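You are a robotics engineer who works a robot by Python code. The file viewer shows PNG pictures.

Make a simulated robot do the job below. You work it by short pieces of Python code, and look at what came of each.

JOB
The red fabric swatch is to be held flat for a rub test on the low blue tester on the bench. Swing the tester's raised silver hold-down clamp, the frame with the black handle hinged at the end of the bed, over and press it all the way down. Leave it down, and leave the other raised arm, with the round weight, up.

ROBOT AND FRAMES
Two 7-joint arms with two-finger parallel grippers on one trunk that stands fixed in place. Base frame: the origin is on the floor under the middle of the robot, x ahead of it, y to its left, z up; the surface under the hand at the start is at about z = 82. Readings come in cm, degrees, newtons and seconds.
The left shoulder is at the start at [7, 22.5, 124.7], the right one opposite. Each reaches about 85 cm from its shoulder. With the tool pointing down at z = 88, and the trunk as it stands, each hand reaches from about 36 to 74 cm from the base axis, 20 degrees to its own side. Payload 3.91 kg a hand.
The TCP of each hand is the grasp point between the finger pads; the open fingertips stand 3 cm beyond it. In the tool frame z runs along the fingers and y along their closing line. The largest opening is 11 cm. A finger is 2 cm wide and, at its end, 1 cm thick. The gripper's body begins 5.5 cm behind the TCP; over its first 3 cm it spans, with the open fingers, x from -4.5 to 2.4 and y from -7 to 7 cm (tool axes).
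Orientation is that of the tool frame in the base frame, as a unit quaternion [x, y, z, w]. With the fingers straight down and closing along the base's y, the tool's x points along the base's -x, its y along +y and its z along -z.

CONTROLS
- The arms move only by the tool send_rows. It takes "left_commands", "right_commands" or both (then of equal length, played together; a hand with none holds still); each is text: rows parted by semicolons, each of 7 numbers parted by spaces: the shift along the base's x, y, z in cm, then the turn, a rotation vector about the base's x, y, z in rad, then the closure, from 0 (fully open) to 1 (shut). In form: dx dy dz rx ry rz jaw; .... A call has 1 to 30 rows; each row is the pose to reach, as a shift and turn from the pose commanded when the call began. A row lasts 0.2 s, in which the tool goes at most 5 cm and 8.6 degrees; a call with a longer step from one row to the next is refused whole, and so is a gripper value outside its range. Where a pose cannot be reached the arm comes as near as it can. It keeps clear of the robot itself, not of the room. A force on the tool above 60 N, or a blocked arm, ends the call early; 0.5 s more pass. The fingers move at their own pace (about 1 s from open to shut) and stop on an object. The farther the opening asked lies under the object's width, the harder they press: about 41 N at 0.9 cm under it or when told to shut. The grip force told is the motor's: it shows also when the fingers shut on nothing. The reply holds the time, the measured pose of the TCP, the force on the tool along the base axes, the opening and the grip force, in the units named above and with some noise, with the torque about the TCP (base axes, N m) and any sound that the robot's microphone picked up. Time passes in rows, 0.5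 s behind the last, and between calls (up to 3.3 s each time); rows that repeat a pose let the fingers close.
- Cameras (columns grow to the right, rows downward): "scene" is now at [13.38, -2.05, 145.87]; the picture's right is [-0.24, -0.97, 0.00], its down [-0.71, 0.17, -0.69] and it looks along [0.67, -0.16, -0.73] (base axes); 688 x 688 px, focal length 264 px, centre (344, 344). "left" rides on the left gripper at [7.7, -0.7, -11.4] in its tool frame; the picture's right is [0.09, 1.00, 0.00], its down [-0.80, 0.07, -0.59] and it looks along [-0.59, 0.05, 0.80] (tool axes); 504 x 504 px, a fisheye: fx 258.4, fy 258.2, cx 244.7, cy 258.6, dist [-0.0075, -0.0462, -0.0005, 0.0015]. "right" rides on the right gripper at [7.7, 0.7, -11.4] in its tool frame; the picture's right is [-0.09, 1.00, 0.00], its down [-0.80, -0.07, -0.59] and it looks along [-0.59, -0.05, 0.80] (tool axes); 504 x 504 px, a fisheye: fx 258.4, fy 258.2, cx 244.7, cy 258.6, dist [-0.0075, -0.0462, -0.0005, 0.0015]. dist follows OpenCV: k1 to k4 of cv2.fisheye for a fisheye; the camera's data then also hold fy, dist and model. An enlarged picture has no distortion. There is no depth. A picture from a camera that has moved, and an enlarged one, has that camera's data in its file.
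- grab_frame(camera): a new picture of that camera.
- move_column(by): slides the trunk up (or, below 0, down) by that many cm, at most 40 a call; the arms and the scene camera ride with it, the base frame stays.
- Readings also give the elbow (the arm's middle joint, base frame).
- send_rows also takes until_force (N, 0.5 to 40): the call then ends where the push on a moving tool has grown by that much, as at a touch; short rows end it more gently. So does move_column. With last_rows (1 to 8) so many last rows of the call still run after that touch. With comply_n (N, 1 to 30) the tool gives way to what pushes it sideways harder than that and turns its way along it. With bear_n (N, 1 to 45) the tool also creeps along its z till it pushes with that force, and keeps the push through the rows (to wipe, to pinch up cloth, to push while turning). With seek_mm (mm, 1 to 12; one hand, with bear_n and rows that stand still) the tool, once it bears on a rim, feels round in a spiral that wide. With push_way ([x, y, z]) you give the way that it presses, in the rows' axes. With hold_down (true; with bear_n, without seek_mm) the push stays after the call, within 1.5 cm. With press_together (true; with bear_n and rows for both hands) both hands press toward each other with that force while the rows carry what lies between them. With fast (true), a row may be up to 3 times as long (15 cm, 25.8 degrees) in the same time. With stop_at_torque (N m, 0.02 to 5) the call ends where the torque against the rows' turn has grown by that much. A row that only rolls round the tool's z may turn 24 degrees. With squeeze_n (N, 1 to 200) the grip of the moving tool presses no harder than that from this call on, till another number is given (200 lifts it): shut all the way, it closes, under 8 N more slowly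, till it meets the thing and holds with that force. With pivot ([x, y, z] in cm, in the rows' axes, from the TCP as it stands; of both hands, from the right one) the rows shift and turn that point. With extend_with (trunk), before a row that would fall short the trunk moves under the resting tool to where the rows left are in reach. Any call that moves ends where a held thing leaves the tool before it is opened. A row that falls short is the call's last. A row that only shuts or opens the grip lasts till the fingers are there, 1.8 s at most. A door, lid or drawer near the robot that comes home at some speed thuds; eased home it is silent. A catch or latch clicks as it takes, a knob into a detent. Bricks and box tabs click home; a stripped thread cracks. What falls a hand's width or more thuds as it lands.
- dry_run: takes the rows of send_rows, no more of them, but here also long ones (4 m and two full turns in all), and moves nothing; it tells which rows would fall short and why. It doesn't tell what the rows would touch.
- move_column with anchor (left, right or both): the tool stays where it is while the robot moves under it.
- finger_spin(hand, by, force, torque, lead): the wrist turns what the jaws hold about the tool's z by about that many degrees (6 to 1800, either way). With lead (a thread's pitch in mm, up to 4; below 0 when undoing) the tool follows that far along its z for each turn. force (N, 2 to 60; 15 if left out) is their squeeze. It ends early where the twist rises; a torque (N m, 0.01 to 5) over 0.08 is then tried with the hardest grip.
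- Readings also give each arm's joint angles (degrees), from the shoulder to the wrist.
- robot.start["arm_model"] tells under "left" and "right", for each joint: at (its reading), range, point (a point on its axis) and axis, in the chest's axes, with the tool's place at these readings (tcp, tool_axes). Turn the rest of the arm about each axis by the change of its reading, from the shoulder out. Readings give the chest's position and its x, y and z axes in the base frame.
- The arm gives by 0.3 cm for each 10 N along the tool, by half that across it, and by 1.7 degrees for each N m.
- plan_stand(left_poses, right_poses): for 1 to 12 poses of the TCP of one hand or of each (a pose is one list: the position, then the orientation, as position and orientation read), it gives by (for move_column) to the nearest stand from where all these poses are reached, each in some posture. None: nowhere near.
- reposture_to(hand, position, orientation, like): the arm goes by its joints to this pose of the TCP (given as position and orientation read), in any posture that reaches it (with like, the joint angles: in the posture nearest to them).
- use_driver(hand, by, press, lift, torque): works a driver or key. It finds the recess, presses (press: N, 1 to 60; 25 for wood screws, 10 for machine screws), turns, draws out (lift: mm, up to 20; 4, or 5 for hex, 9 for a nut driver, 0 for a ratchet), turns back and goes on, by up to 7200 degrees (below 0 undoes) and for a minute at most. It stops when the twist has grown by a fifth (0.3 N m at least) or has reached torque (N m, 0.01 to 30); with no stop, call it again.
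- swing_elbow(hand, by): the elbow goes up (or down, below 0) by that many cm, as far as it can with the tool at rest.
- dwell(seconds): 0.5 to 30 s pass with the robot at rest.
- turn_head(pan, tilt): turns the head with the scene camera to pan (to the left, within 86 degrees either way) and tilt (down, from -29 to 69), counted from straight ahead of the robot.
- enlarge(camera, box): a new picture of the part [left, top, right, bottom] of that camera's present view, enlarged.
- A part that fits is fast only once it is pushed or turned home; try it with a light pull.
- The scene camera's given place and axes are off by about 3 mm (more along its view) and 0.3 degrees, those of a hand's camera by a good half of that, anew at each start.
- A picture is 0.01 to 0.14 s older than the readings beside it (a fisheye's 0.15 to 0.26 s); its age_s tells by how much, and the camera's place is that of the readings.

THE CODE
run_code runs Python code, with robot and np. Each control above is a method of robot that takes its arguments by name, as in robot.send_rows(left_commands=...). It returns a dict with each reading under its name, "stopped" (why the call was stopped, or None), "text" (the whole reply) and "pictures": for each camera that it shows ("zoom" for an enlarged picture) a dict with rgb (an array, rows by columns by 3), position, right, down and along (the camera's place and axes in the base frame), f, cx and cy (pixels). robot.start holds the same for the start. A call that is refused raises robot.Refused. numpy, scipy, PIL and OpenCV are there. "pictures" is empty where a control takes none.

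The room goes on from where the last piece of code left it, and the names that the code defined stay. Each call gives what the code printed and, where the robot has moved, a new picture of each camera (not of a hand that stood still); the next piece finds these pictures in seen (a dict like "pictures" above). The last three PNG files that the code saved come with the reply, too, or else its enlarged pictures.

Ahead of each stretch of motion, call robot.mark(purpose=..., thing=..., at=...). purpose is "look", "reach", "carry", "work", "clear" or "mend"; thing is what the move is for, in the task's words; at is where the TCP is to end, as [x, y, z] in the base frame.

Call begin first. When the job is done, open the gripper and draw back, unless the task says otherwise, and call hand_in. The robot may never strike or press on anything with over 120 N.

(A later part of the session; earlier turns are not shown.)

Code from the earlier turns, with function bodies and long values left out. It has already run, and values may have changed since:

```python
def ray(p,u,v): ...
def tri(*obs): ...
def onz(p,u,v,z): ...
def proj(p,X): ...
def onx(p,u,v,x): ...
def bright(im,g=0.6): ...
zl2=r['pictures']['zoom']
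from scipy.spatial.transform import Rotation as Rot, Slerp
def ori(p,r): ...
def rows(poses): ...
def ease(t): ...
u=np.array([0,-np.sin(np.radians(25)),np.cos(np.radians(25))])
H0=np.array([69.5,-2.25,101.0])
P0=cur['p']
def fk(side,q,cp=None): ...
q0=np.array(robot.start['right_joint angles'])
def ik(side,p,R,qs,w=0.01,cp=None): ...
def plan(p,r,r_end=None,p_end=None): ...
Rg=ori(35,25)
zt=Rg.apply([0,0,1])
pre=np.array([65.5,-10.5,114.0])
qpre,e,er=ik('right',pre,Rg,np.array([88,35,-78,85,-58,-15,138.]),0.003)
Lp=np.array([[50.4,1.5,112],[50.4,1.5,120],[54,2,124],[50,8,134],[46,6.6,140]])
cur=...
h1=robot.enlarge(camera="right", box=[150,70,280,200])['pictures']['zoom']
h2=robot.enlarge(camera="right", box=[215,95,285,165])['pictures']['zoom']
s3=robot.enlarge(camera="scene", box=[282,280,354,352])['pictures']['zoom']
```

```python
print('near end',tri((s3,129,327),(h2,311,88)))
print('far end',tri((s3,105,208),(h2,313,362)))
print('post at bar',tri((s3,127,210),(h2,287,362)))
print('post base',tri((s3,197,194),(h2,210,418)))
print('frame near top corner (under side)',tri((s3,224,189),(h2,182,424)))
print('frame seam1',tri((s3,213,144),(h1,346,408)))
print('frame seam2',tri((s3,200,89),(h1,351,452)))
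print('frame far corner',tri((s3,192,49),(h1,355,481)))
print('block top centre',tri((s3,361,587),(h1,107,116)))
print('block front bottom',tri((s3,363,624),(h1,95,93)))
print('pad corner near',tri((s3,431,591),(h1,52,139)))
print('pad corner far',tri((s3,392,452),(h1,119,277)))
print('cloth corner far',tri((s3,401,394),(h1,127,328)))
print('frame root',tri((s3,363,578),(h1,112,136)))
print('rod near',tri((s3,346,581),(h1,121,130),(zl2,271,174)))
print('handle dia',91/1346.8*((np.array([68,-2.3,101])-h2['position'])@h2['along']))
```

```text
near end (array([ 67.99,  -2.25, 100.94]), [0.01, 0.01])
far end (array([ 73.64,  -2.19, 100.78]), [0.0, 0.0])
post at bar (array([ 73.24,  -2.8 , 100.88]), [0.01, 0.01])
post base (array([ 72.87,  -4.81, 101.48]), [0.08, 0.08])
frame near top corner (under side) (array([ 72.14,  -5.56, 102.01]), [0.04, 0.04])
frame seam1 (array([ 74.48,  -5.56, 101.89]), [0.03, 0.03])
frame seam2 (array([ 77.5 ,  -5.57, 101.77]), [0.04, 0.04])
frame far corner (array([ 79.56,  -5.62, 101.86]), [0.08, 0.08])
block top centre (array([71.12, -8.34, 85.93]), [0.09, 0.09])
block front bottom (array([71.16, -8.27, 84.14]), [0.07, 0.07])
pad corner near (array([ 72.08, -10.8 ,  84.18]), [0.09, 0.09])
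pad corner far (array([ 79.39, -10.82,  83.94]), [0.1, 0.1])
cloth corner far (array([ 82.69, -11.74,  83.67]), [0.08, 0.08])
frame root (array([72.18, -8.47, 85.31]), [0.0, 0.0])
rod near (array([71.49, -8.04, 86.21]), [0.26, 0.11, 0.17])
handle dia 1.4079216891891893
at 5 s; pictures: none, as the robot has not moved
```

```python
def send(poses,**kw):
    global cur
    r=robot.send_rows(right_commands=rows(poses),**kw)
    if r['stopped']: cur={'p':np.array(r['right_position'],float),'R':Rot.from_quat(r['right_orientation'])}
    else: cur={'p':np.array(poses[-1][0],float),'R':poses[-1][1]}
    print('\n'.join(l for l in r['text'].split('\n') if not l.startswith(('left_','chest','head','trunk'))))
    return r
H0=np.array([69.7,-2.23,100.88]);hinge=np.array([69.7,-8.3,85.1])
G=H0-1.4*zt
A=cur['p'];B=G+7*u-np.array([0.5,0,0]);N=12;ps=[]
for i in range(1,N+1):
    t=ease(i/N);ps.append(((1-t)**2*A+2*t*(1-t)*B+t*t*G,Rg,0.68*min(1,i/3)))
d=robot.dry_run(right_commands=rows(ps+[(hinge+Rot.from_euler('x',a,degrees=True).apply(H0-hinge)-1.4*zt,Rg,0.9) for a in np.linspace(8,104,13)]));print(d['text'])
if 'would fall short: row' not in d['text']:
    r=send(ps)
    if not r['stopped'] and np.linalg.norm(r['right_ft_force'])<4:
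        r=send([(G,Rg,1.0)],squeeze_n=12)
```

```text
every row is in reach
time_s: 7.6
right_position: [68.86, -2.87, 101.8]
right_orientation: [0.065, 0.931, 0.205, 0.294]
right_ft_force: [0.3, 0.6, -0.1]
right_ft_torque: [0.04, 0.01, -0.01]
right_opening: 3.48
right_grasp_force: 0.0
right_joint angles: [80.0, 25.7, -79.3, 75.5, -51.1, -20.0, 135.5]
right_elbow: [34.64, -33.65, 120.27]
right joints allow a turn about the tool's z of: [120.0, -350.0]
time_s: 9.7
right_position: [68.89, -2.84, 101.87]
right_orientation: [0.065, 0.931, 0.205, 0.294]
right_ft_force: [1.2, -0.9, -0.4]
right_mean force: [0.04, -0.25, -0.1]
right_ft_torque: [0.01, -0.09, 0.05]
right_opening: 1.38
right_grasp_force: 11.0
right_joint angles: [79.9, 25.8, -79.3, 75.6, -51.1, -20.1, 135.4]
right_elbow: [34.51, -33.8, 120.01]
right joints allow a turn about the tool's z of: [120.0, -350.0]
at 10 s; pictures: scene, right
```

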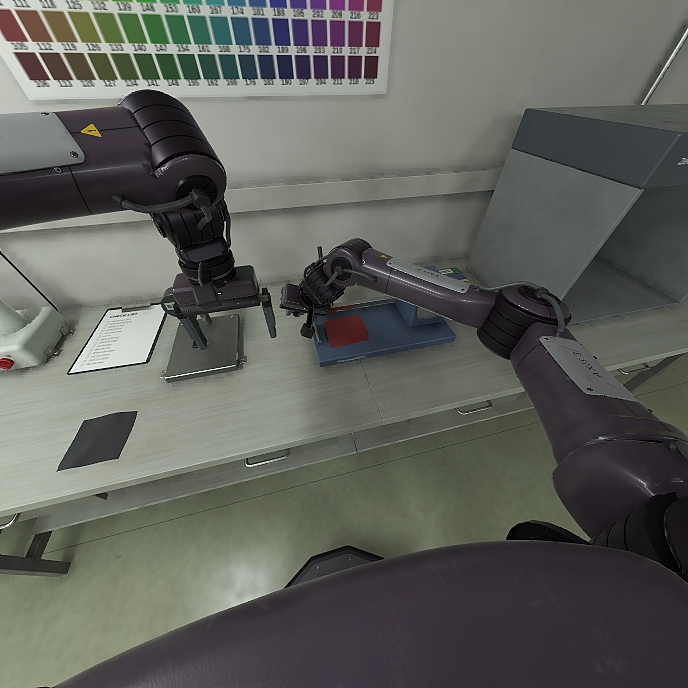

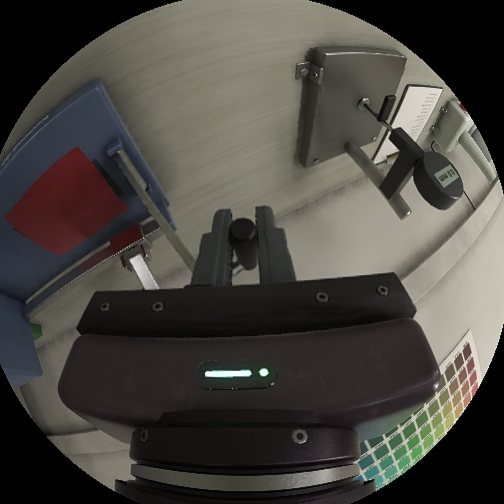

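```python
def at(a): return hinge+Rot.from_euler('x',a,degrees=True).apply(H0-hinge)-1.4*zt
robot.mark(purpose="work", thing="hold-down clamp, swing over and press down", at=at(100).round(1).tolist())
r=send([(at(a),Rg,1.0) for a in (1.5,4.5,9,14,19,24,29,33,35)])
if not r['stopped'] and np.linalg.norm(r['right_ft_force'])<10 and 1.1<r['right_opening']<1.6:
    r=send([(at(a),Rg,1.0) for a in (37,41,46,51,56,61,66,71,75,79,82,84)])
```

```text
time_s: 12.0
right_position: [68.87, -13.09, 102.53]
right_orientation: [0.065, 0.931, 0.208, 0.293]
right_ft_force: [-0.5, -1.0, 1.7]
right_ft_torque: [0.1, 0.08, -0.07]
right_opening: 1.39
right_grasp_force: 11.2
right_joint angles: [79.3, 39.6, -77.5, 80.6, -51.3, -12.9, 129.8]
right_elbow: [30.73, -40.07, 120.61]
right joints allow a turn about the tool's z of: [130.0, -340.0]
time_s: 14.8
right_position: [68.96, -24.44, 93.22]
right_orientation: [0.065, 0.932, 0.203, 0.292]
right_ft_force: [2.6, -6.8, -9.5]
right_ft_torque: [0.01, -0.16, 0.08]
right_opening: 1.36
right_grasp_force: 10.5
right_joint angles: [70.5, 49.1, -80.5, 74.9, -39.7, -3.6, 116.3]
right_elbow: [27.17, -43.98, 117.98]
right joints allow a turn about the tool's z of: [160.0, -320.0]
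at 15 s; pictures: scene, right
```

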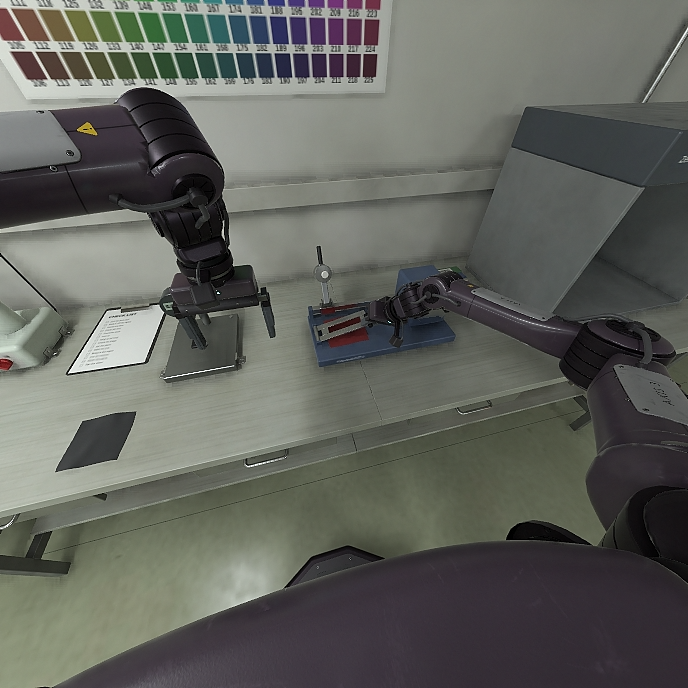

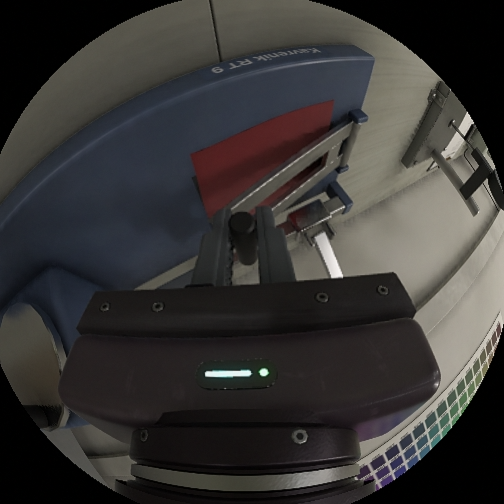

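```python
r=send([(at(a),Rg,1.0) for a in (85,86.5,88,89.5,91,92.5,94,95.2,96.2,97,97.8,98.5,99.2,99.9,100.5,101,101.5,102,102.5,103)],squeeze_n=40,until_force=24)
g1=robot.enlarge(camera="right", box=[170,90,390,310])['pictures']['zoom']
g2=robot.enlarge(camera="scene", box=[300,285,390,375])['pictures']['zoom']
```

```text
time_s: 19.1
right_position: [68.88, -25.57, 89.49]
right_orientation: [0.067, 0.93, 0.207, 0.295]
right_ft_force: [-2.7, -1.9, 16.6]
right_ft_torque: [-0.03, 0.39, 0.07]
right_opening: 1.35
right_grasp_force: 41.3
right_joint angles: [67.4, 47.5, -82.9, 69.1, -34.1, -0.1, 113.3]
right_elbow: [27.2, -43.29, 116.71]
right joints allow a turn about the tool's z of: [180.0, -320.0]
heard: click
at 19 s; pictures: scene, right, 044_zoom.png, 045_zoom.png
```

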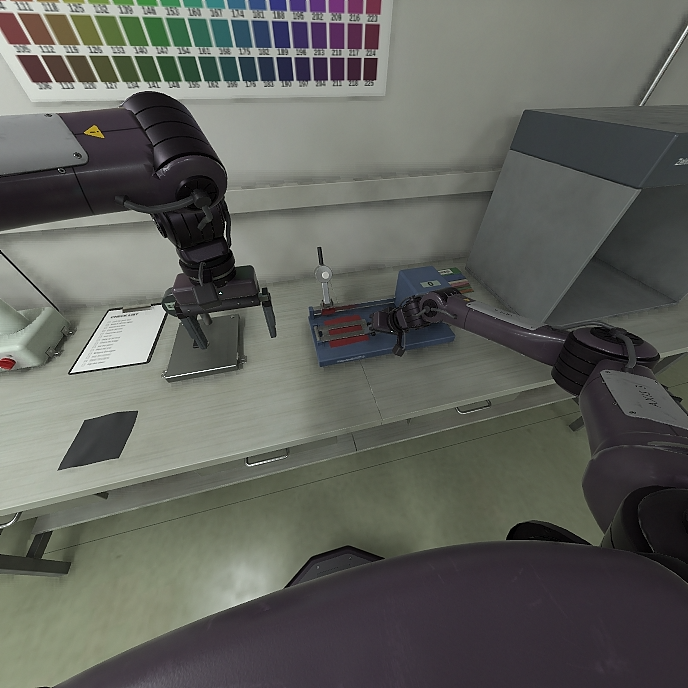

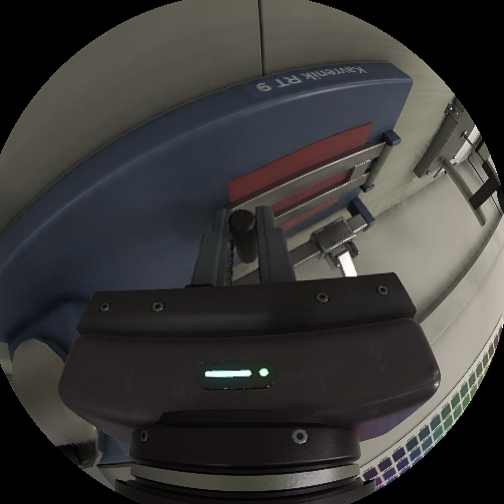

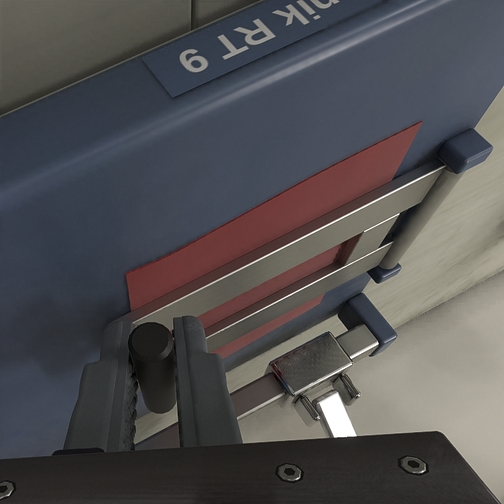

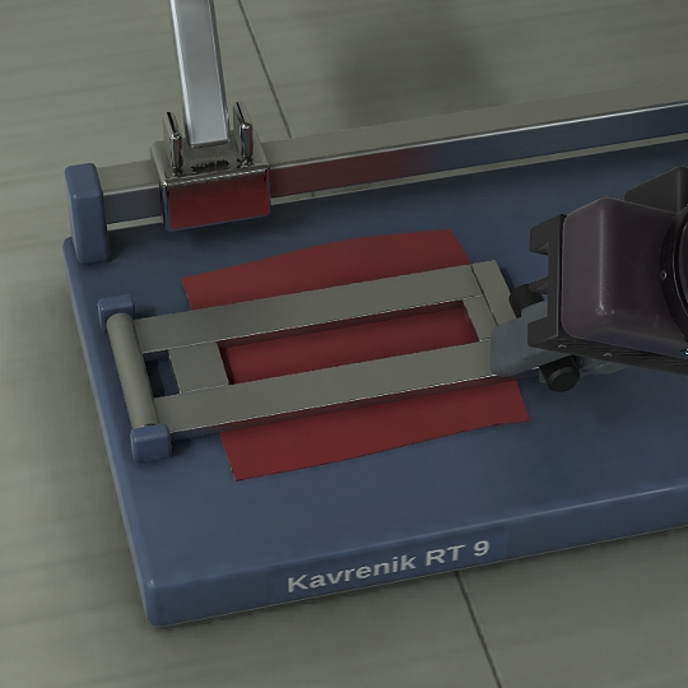

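```python
print(r['stopped'],cur['p'],at(100),at(103))
he,_=tri((g1,150,341),(g2,563,379));print('handle',he,_)
v=he-hinge;print('swung',np.degrees(np.arctan2(6.07,15.78)-np.arctan2(v[1],v[2])),np.hypot(v[1],v[2]))
print('near top edge, hand cam',onx(g1,443,167,72.15),onx(g1,300,236,72.15),onx(g1,150,311,72.15))
print('near top edge, scene',onx(g2,172,432,72.15),onx(g2,495,379,72.15))
print('far top edge, scene',onx(g2,135,319,79.56),onx(g2,494,260,79.56))
print('bed edge, scene',onx(g2,150,590,64.6),onx(g2,688,486,64.6))
```

```text
None [ 68.89699299 -25.52567658  88.50406408] [ 68.89699299 -25.37897484  89.37698024] [ 68.89699299 -25.52567658  88.50406408]
handle [ 67.9  -24.96  88.34] [0.08, 0.08]
swung 100.03456221308691 16.972130096131128
near top edge, hand cam [72.15 -8.72 85.31] [ 72.15 -16.22  85.15] [ 72.15 -23.67  85.1 ]
near top edge, scene [72.15 -9.29 84.71] [ 72.15 -23.53  84.52]
far top edge, scene [79.56 -8.98 84.6 ] [ 79.56 -25.72  84.61]
bed edge, scene [64.6  -6.94 83.81] [ 64.6  -29.66  84.05]
at 19 s; pictures: none, as the robot has not moved
```

```python
E=at(99.3);end=E+np.array([-13,-5,18.])
robot.mark(purpose="clear", thing="hold-down clamp", at=end.round(1).tolist())
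ps=[(at(101),Rg,0.68),(E,Rg,0.68),(E,Rg,0.68),(E,Rg,0.68)]
B=E+9*u+np.array([-2,0,0]);N=11
for i in range(1,N+1):
    t=ease(i/N);ps.append(((1-t)**2*E+2*t*(1-t)*B+t*t*end,Rg,0.68*(1-np.clip((i-3)/5,0,1))))
r=send(ps)
f1=robot.enlarge(camera="scene", box=[275,240,395,375])['pictures']['zoom']
f2=robot.enlarge(camera="scene", box=[270,220,480,390])['pictures']['zoom']
f3=robot.enlarge(camera="right", box=[160,60,370,270])['pictures']['zoom']
```

```text
time_s: 22.6
right_position: [56.02, -30.39, 107.47]
right_orientation: [0.065, 0.932, 0.207, 0.292]
right_ft_force: [-0.5, 0.3, -1.5]
right_ft_torque: [-0.01, 0.01, -0.01]
right_opening: 11.0
right_grasp_force: 0.1
right_joint angles: [79.5, 78.7, -72.7, 108.7, -55.2, 1.1, 128.2]
right_elbow: [14.81, -51.49, 124.04]
right joints allow a turn about the tool's z of: [40.0, -300.0]
at 23 s; pictures: scene, right, 048_zoom.png, 049_zoom.png, 050_zoom.png
```

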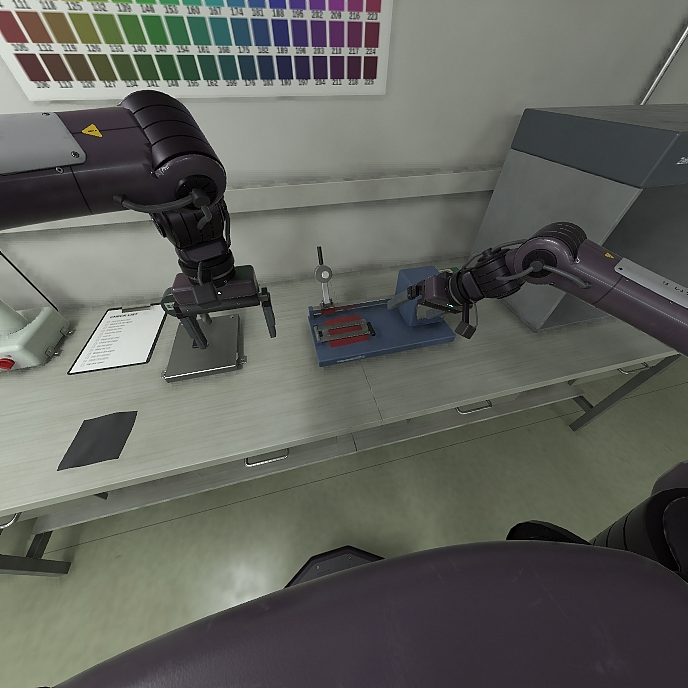

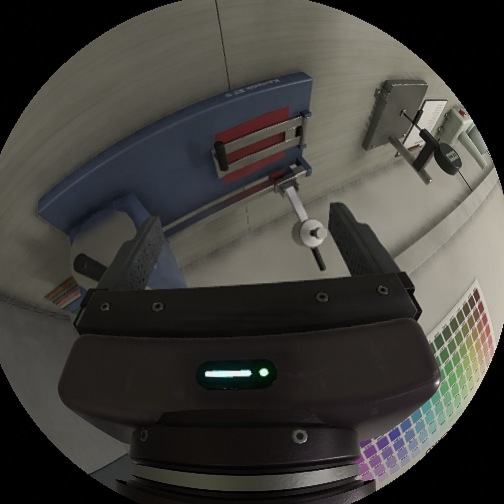

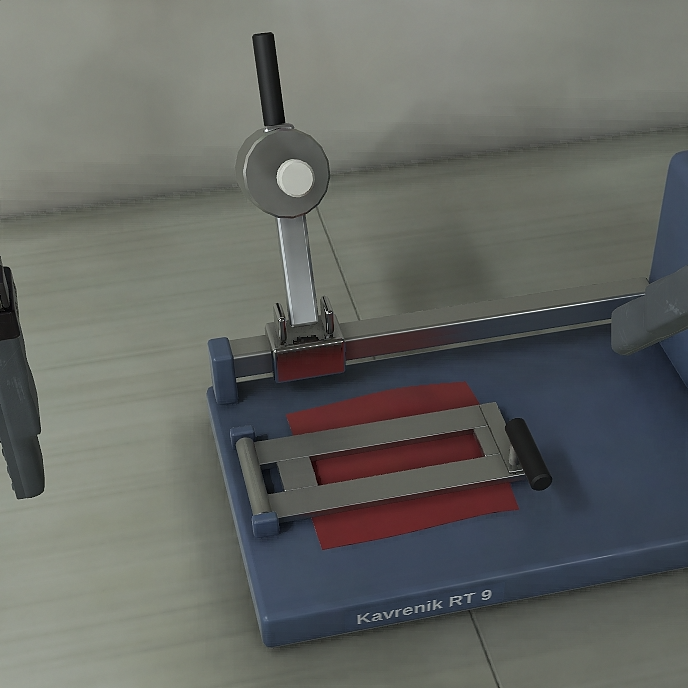

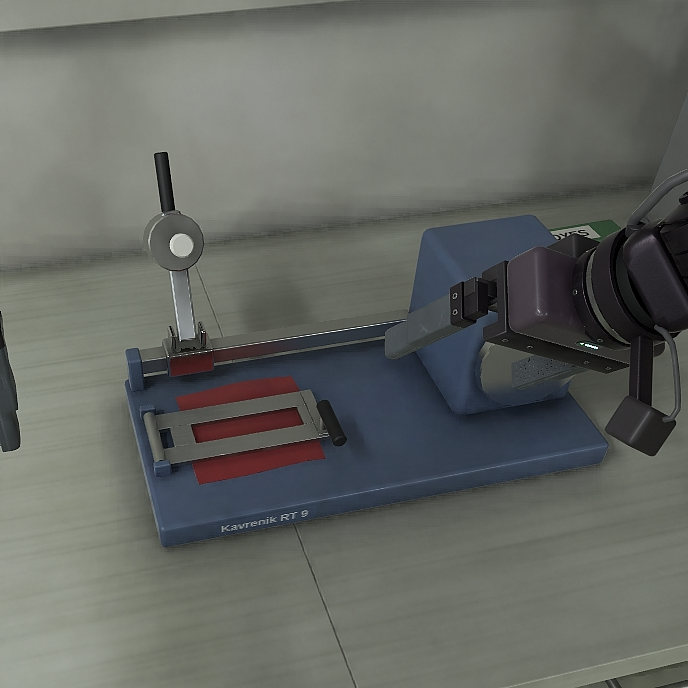

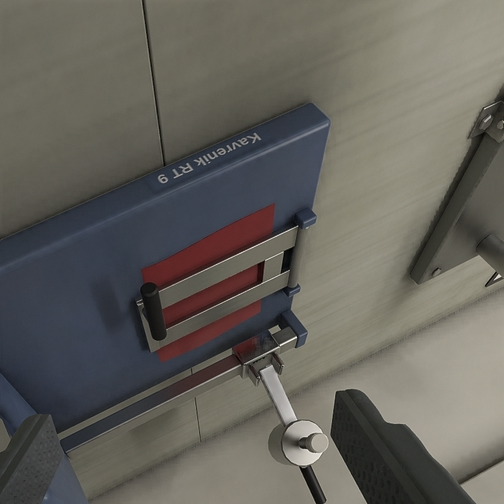

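```python
g3=robot.enlarge(camera="scene", box=[300,285,390,375])['pictures']['zoom']
print('handle now',tri((f1,542,482),(f3,149,289)),'pressed',he)
print('same camera: now',onx(f1,542,482,67.95),'pressed',onx(g2,563,379,67.95))
print('far edge',onx(f1,254,442,79.56),onx(f1,497,402,79.56))
```

```text
handle now (array([ 68.1 , -25.06,  88.11]), [0.07, 0.07]) pressed [ 67.9  -24.96  88.34]
same camera: now [ 67.95 -25.01  88.17] pressed [ 67.95 -24.94  88.2 ]
far edge [79.56 -8.92 84.58] [ 79.56 -25.88  84.58]
at 23 s; pictures: 052_zoom.png
```

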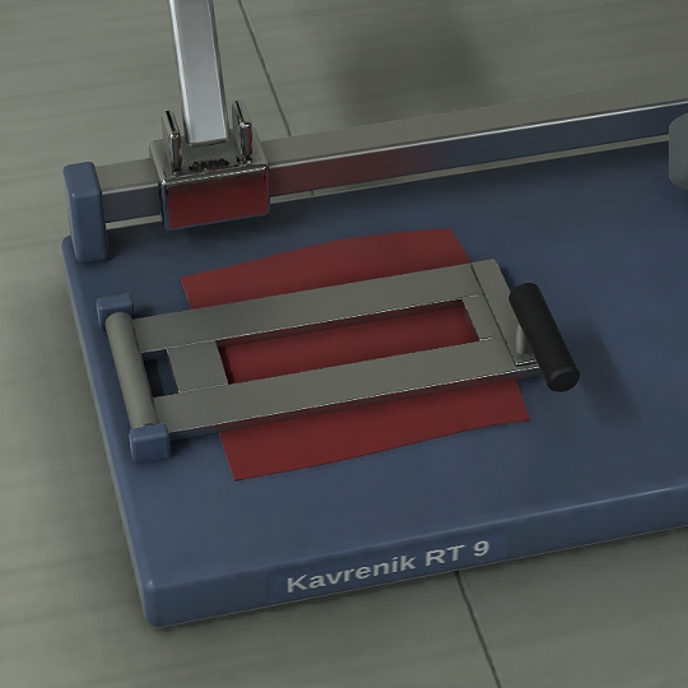

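Request:
hand_in()

```text
Handed in.
```

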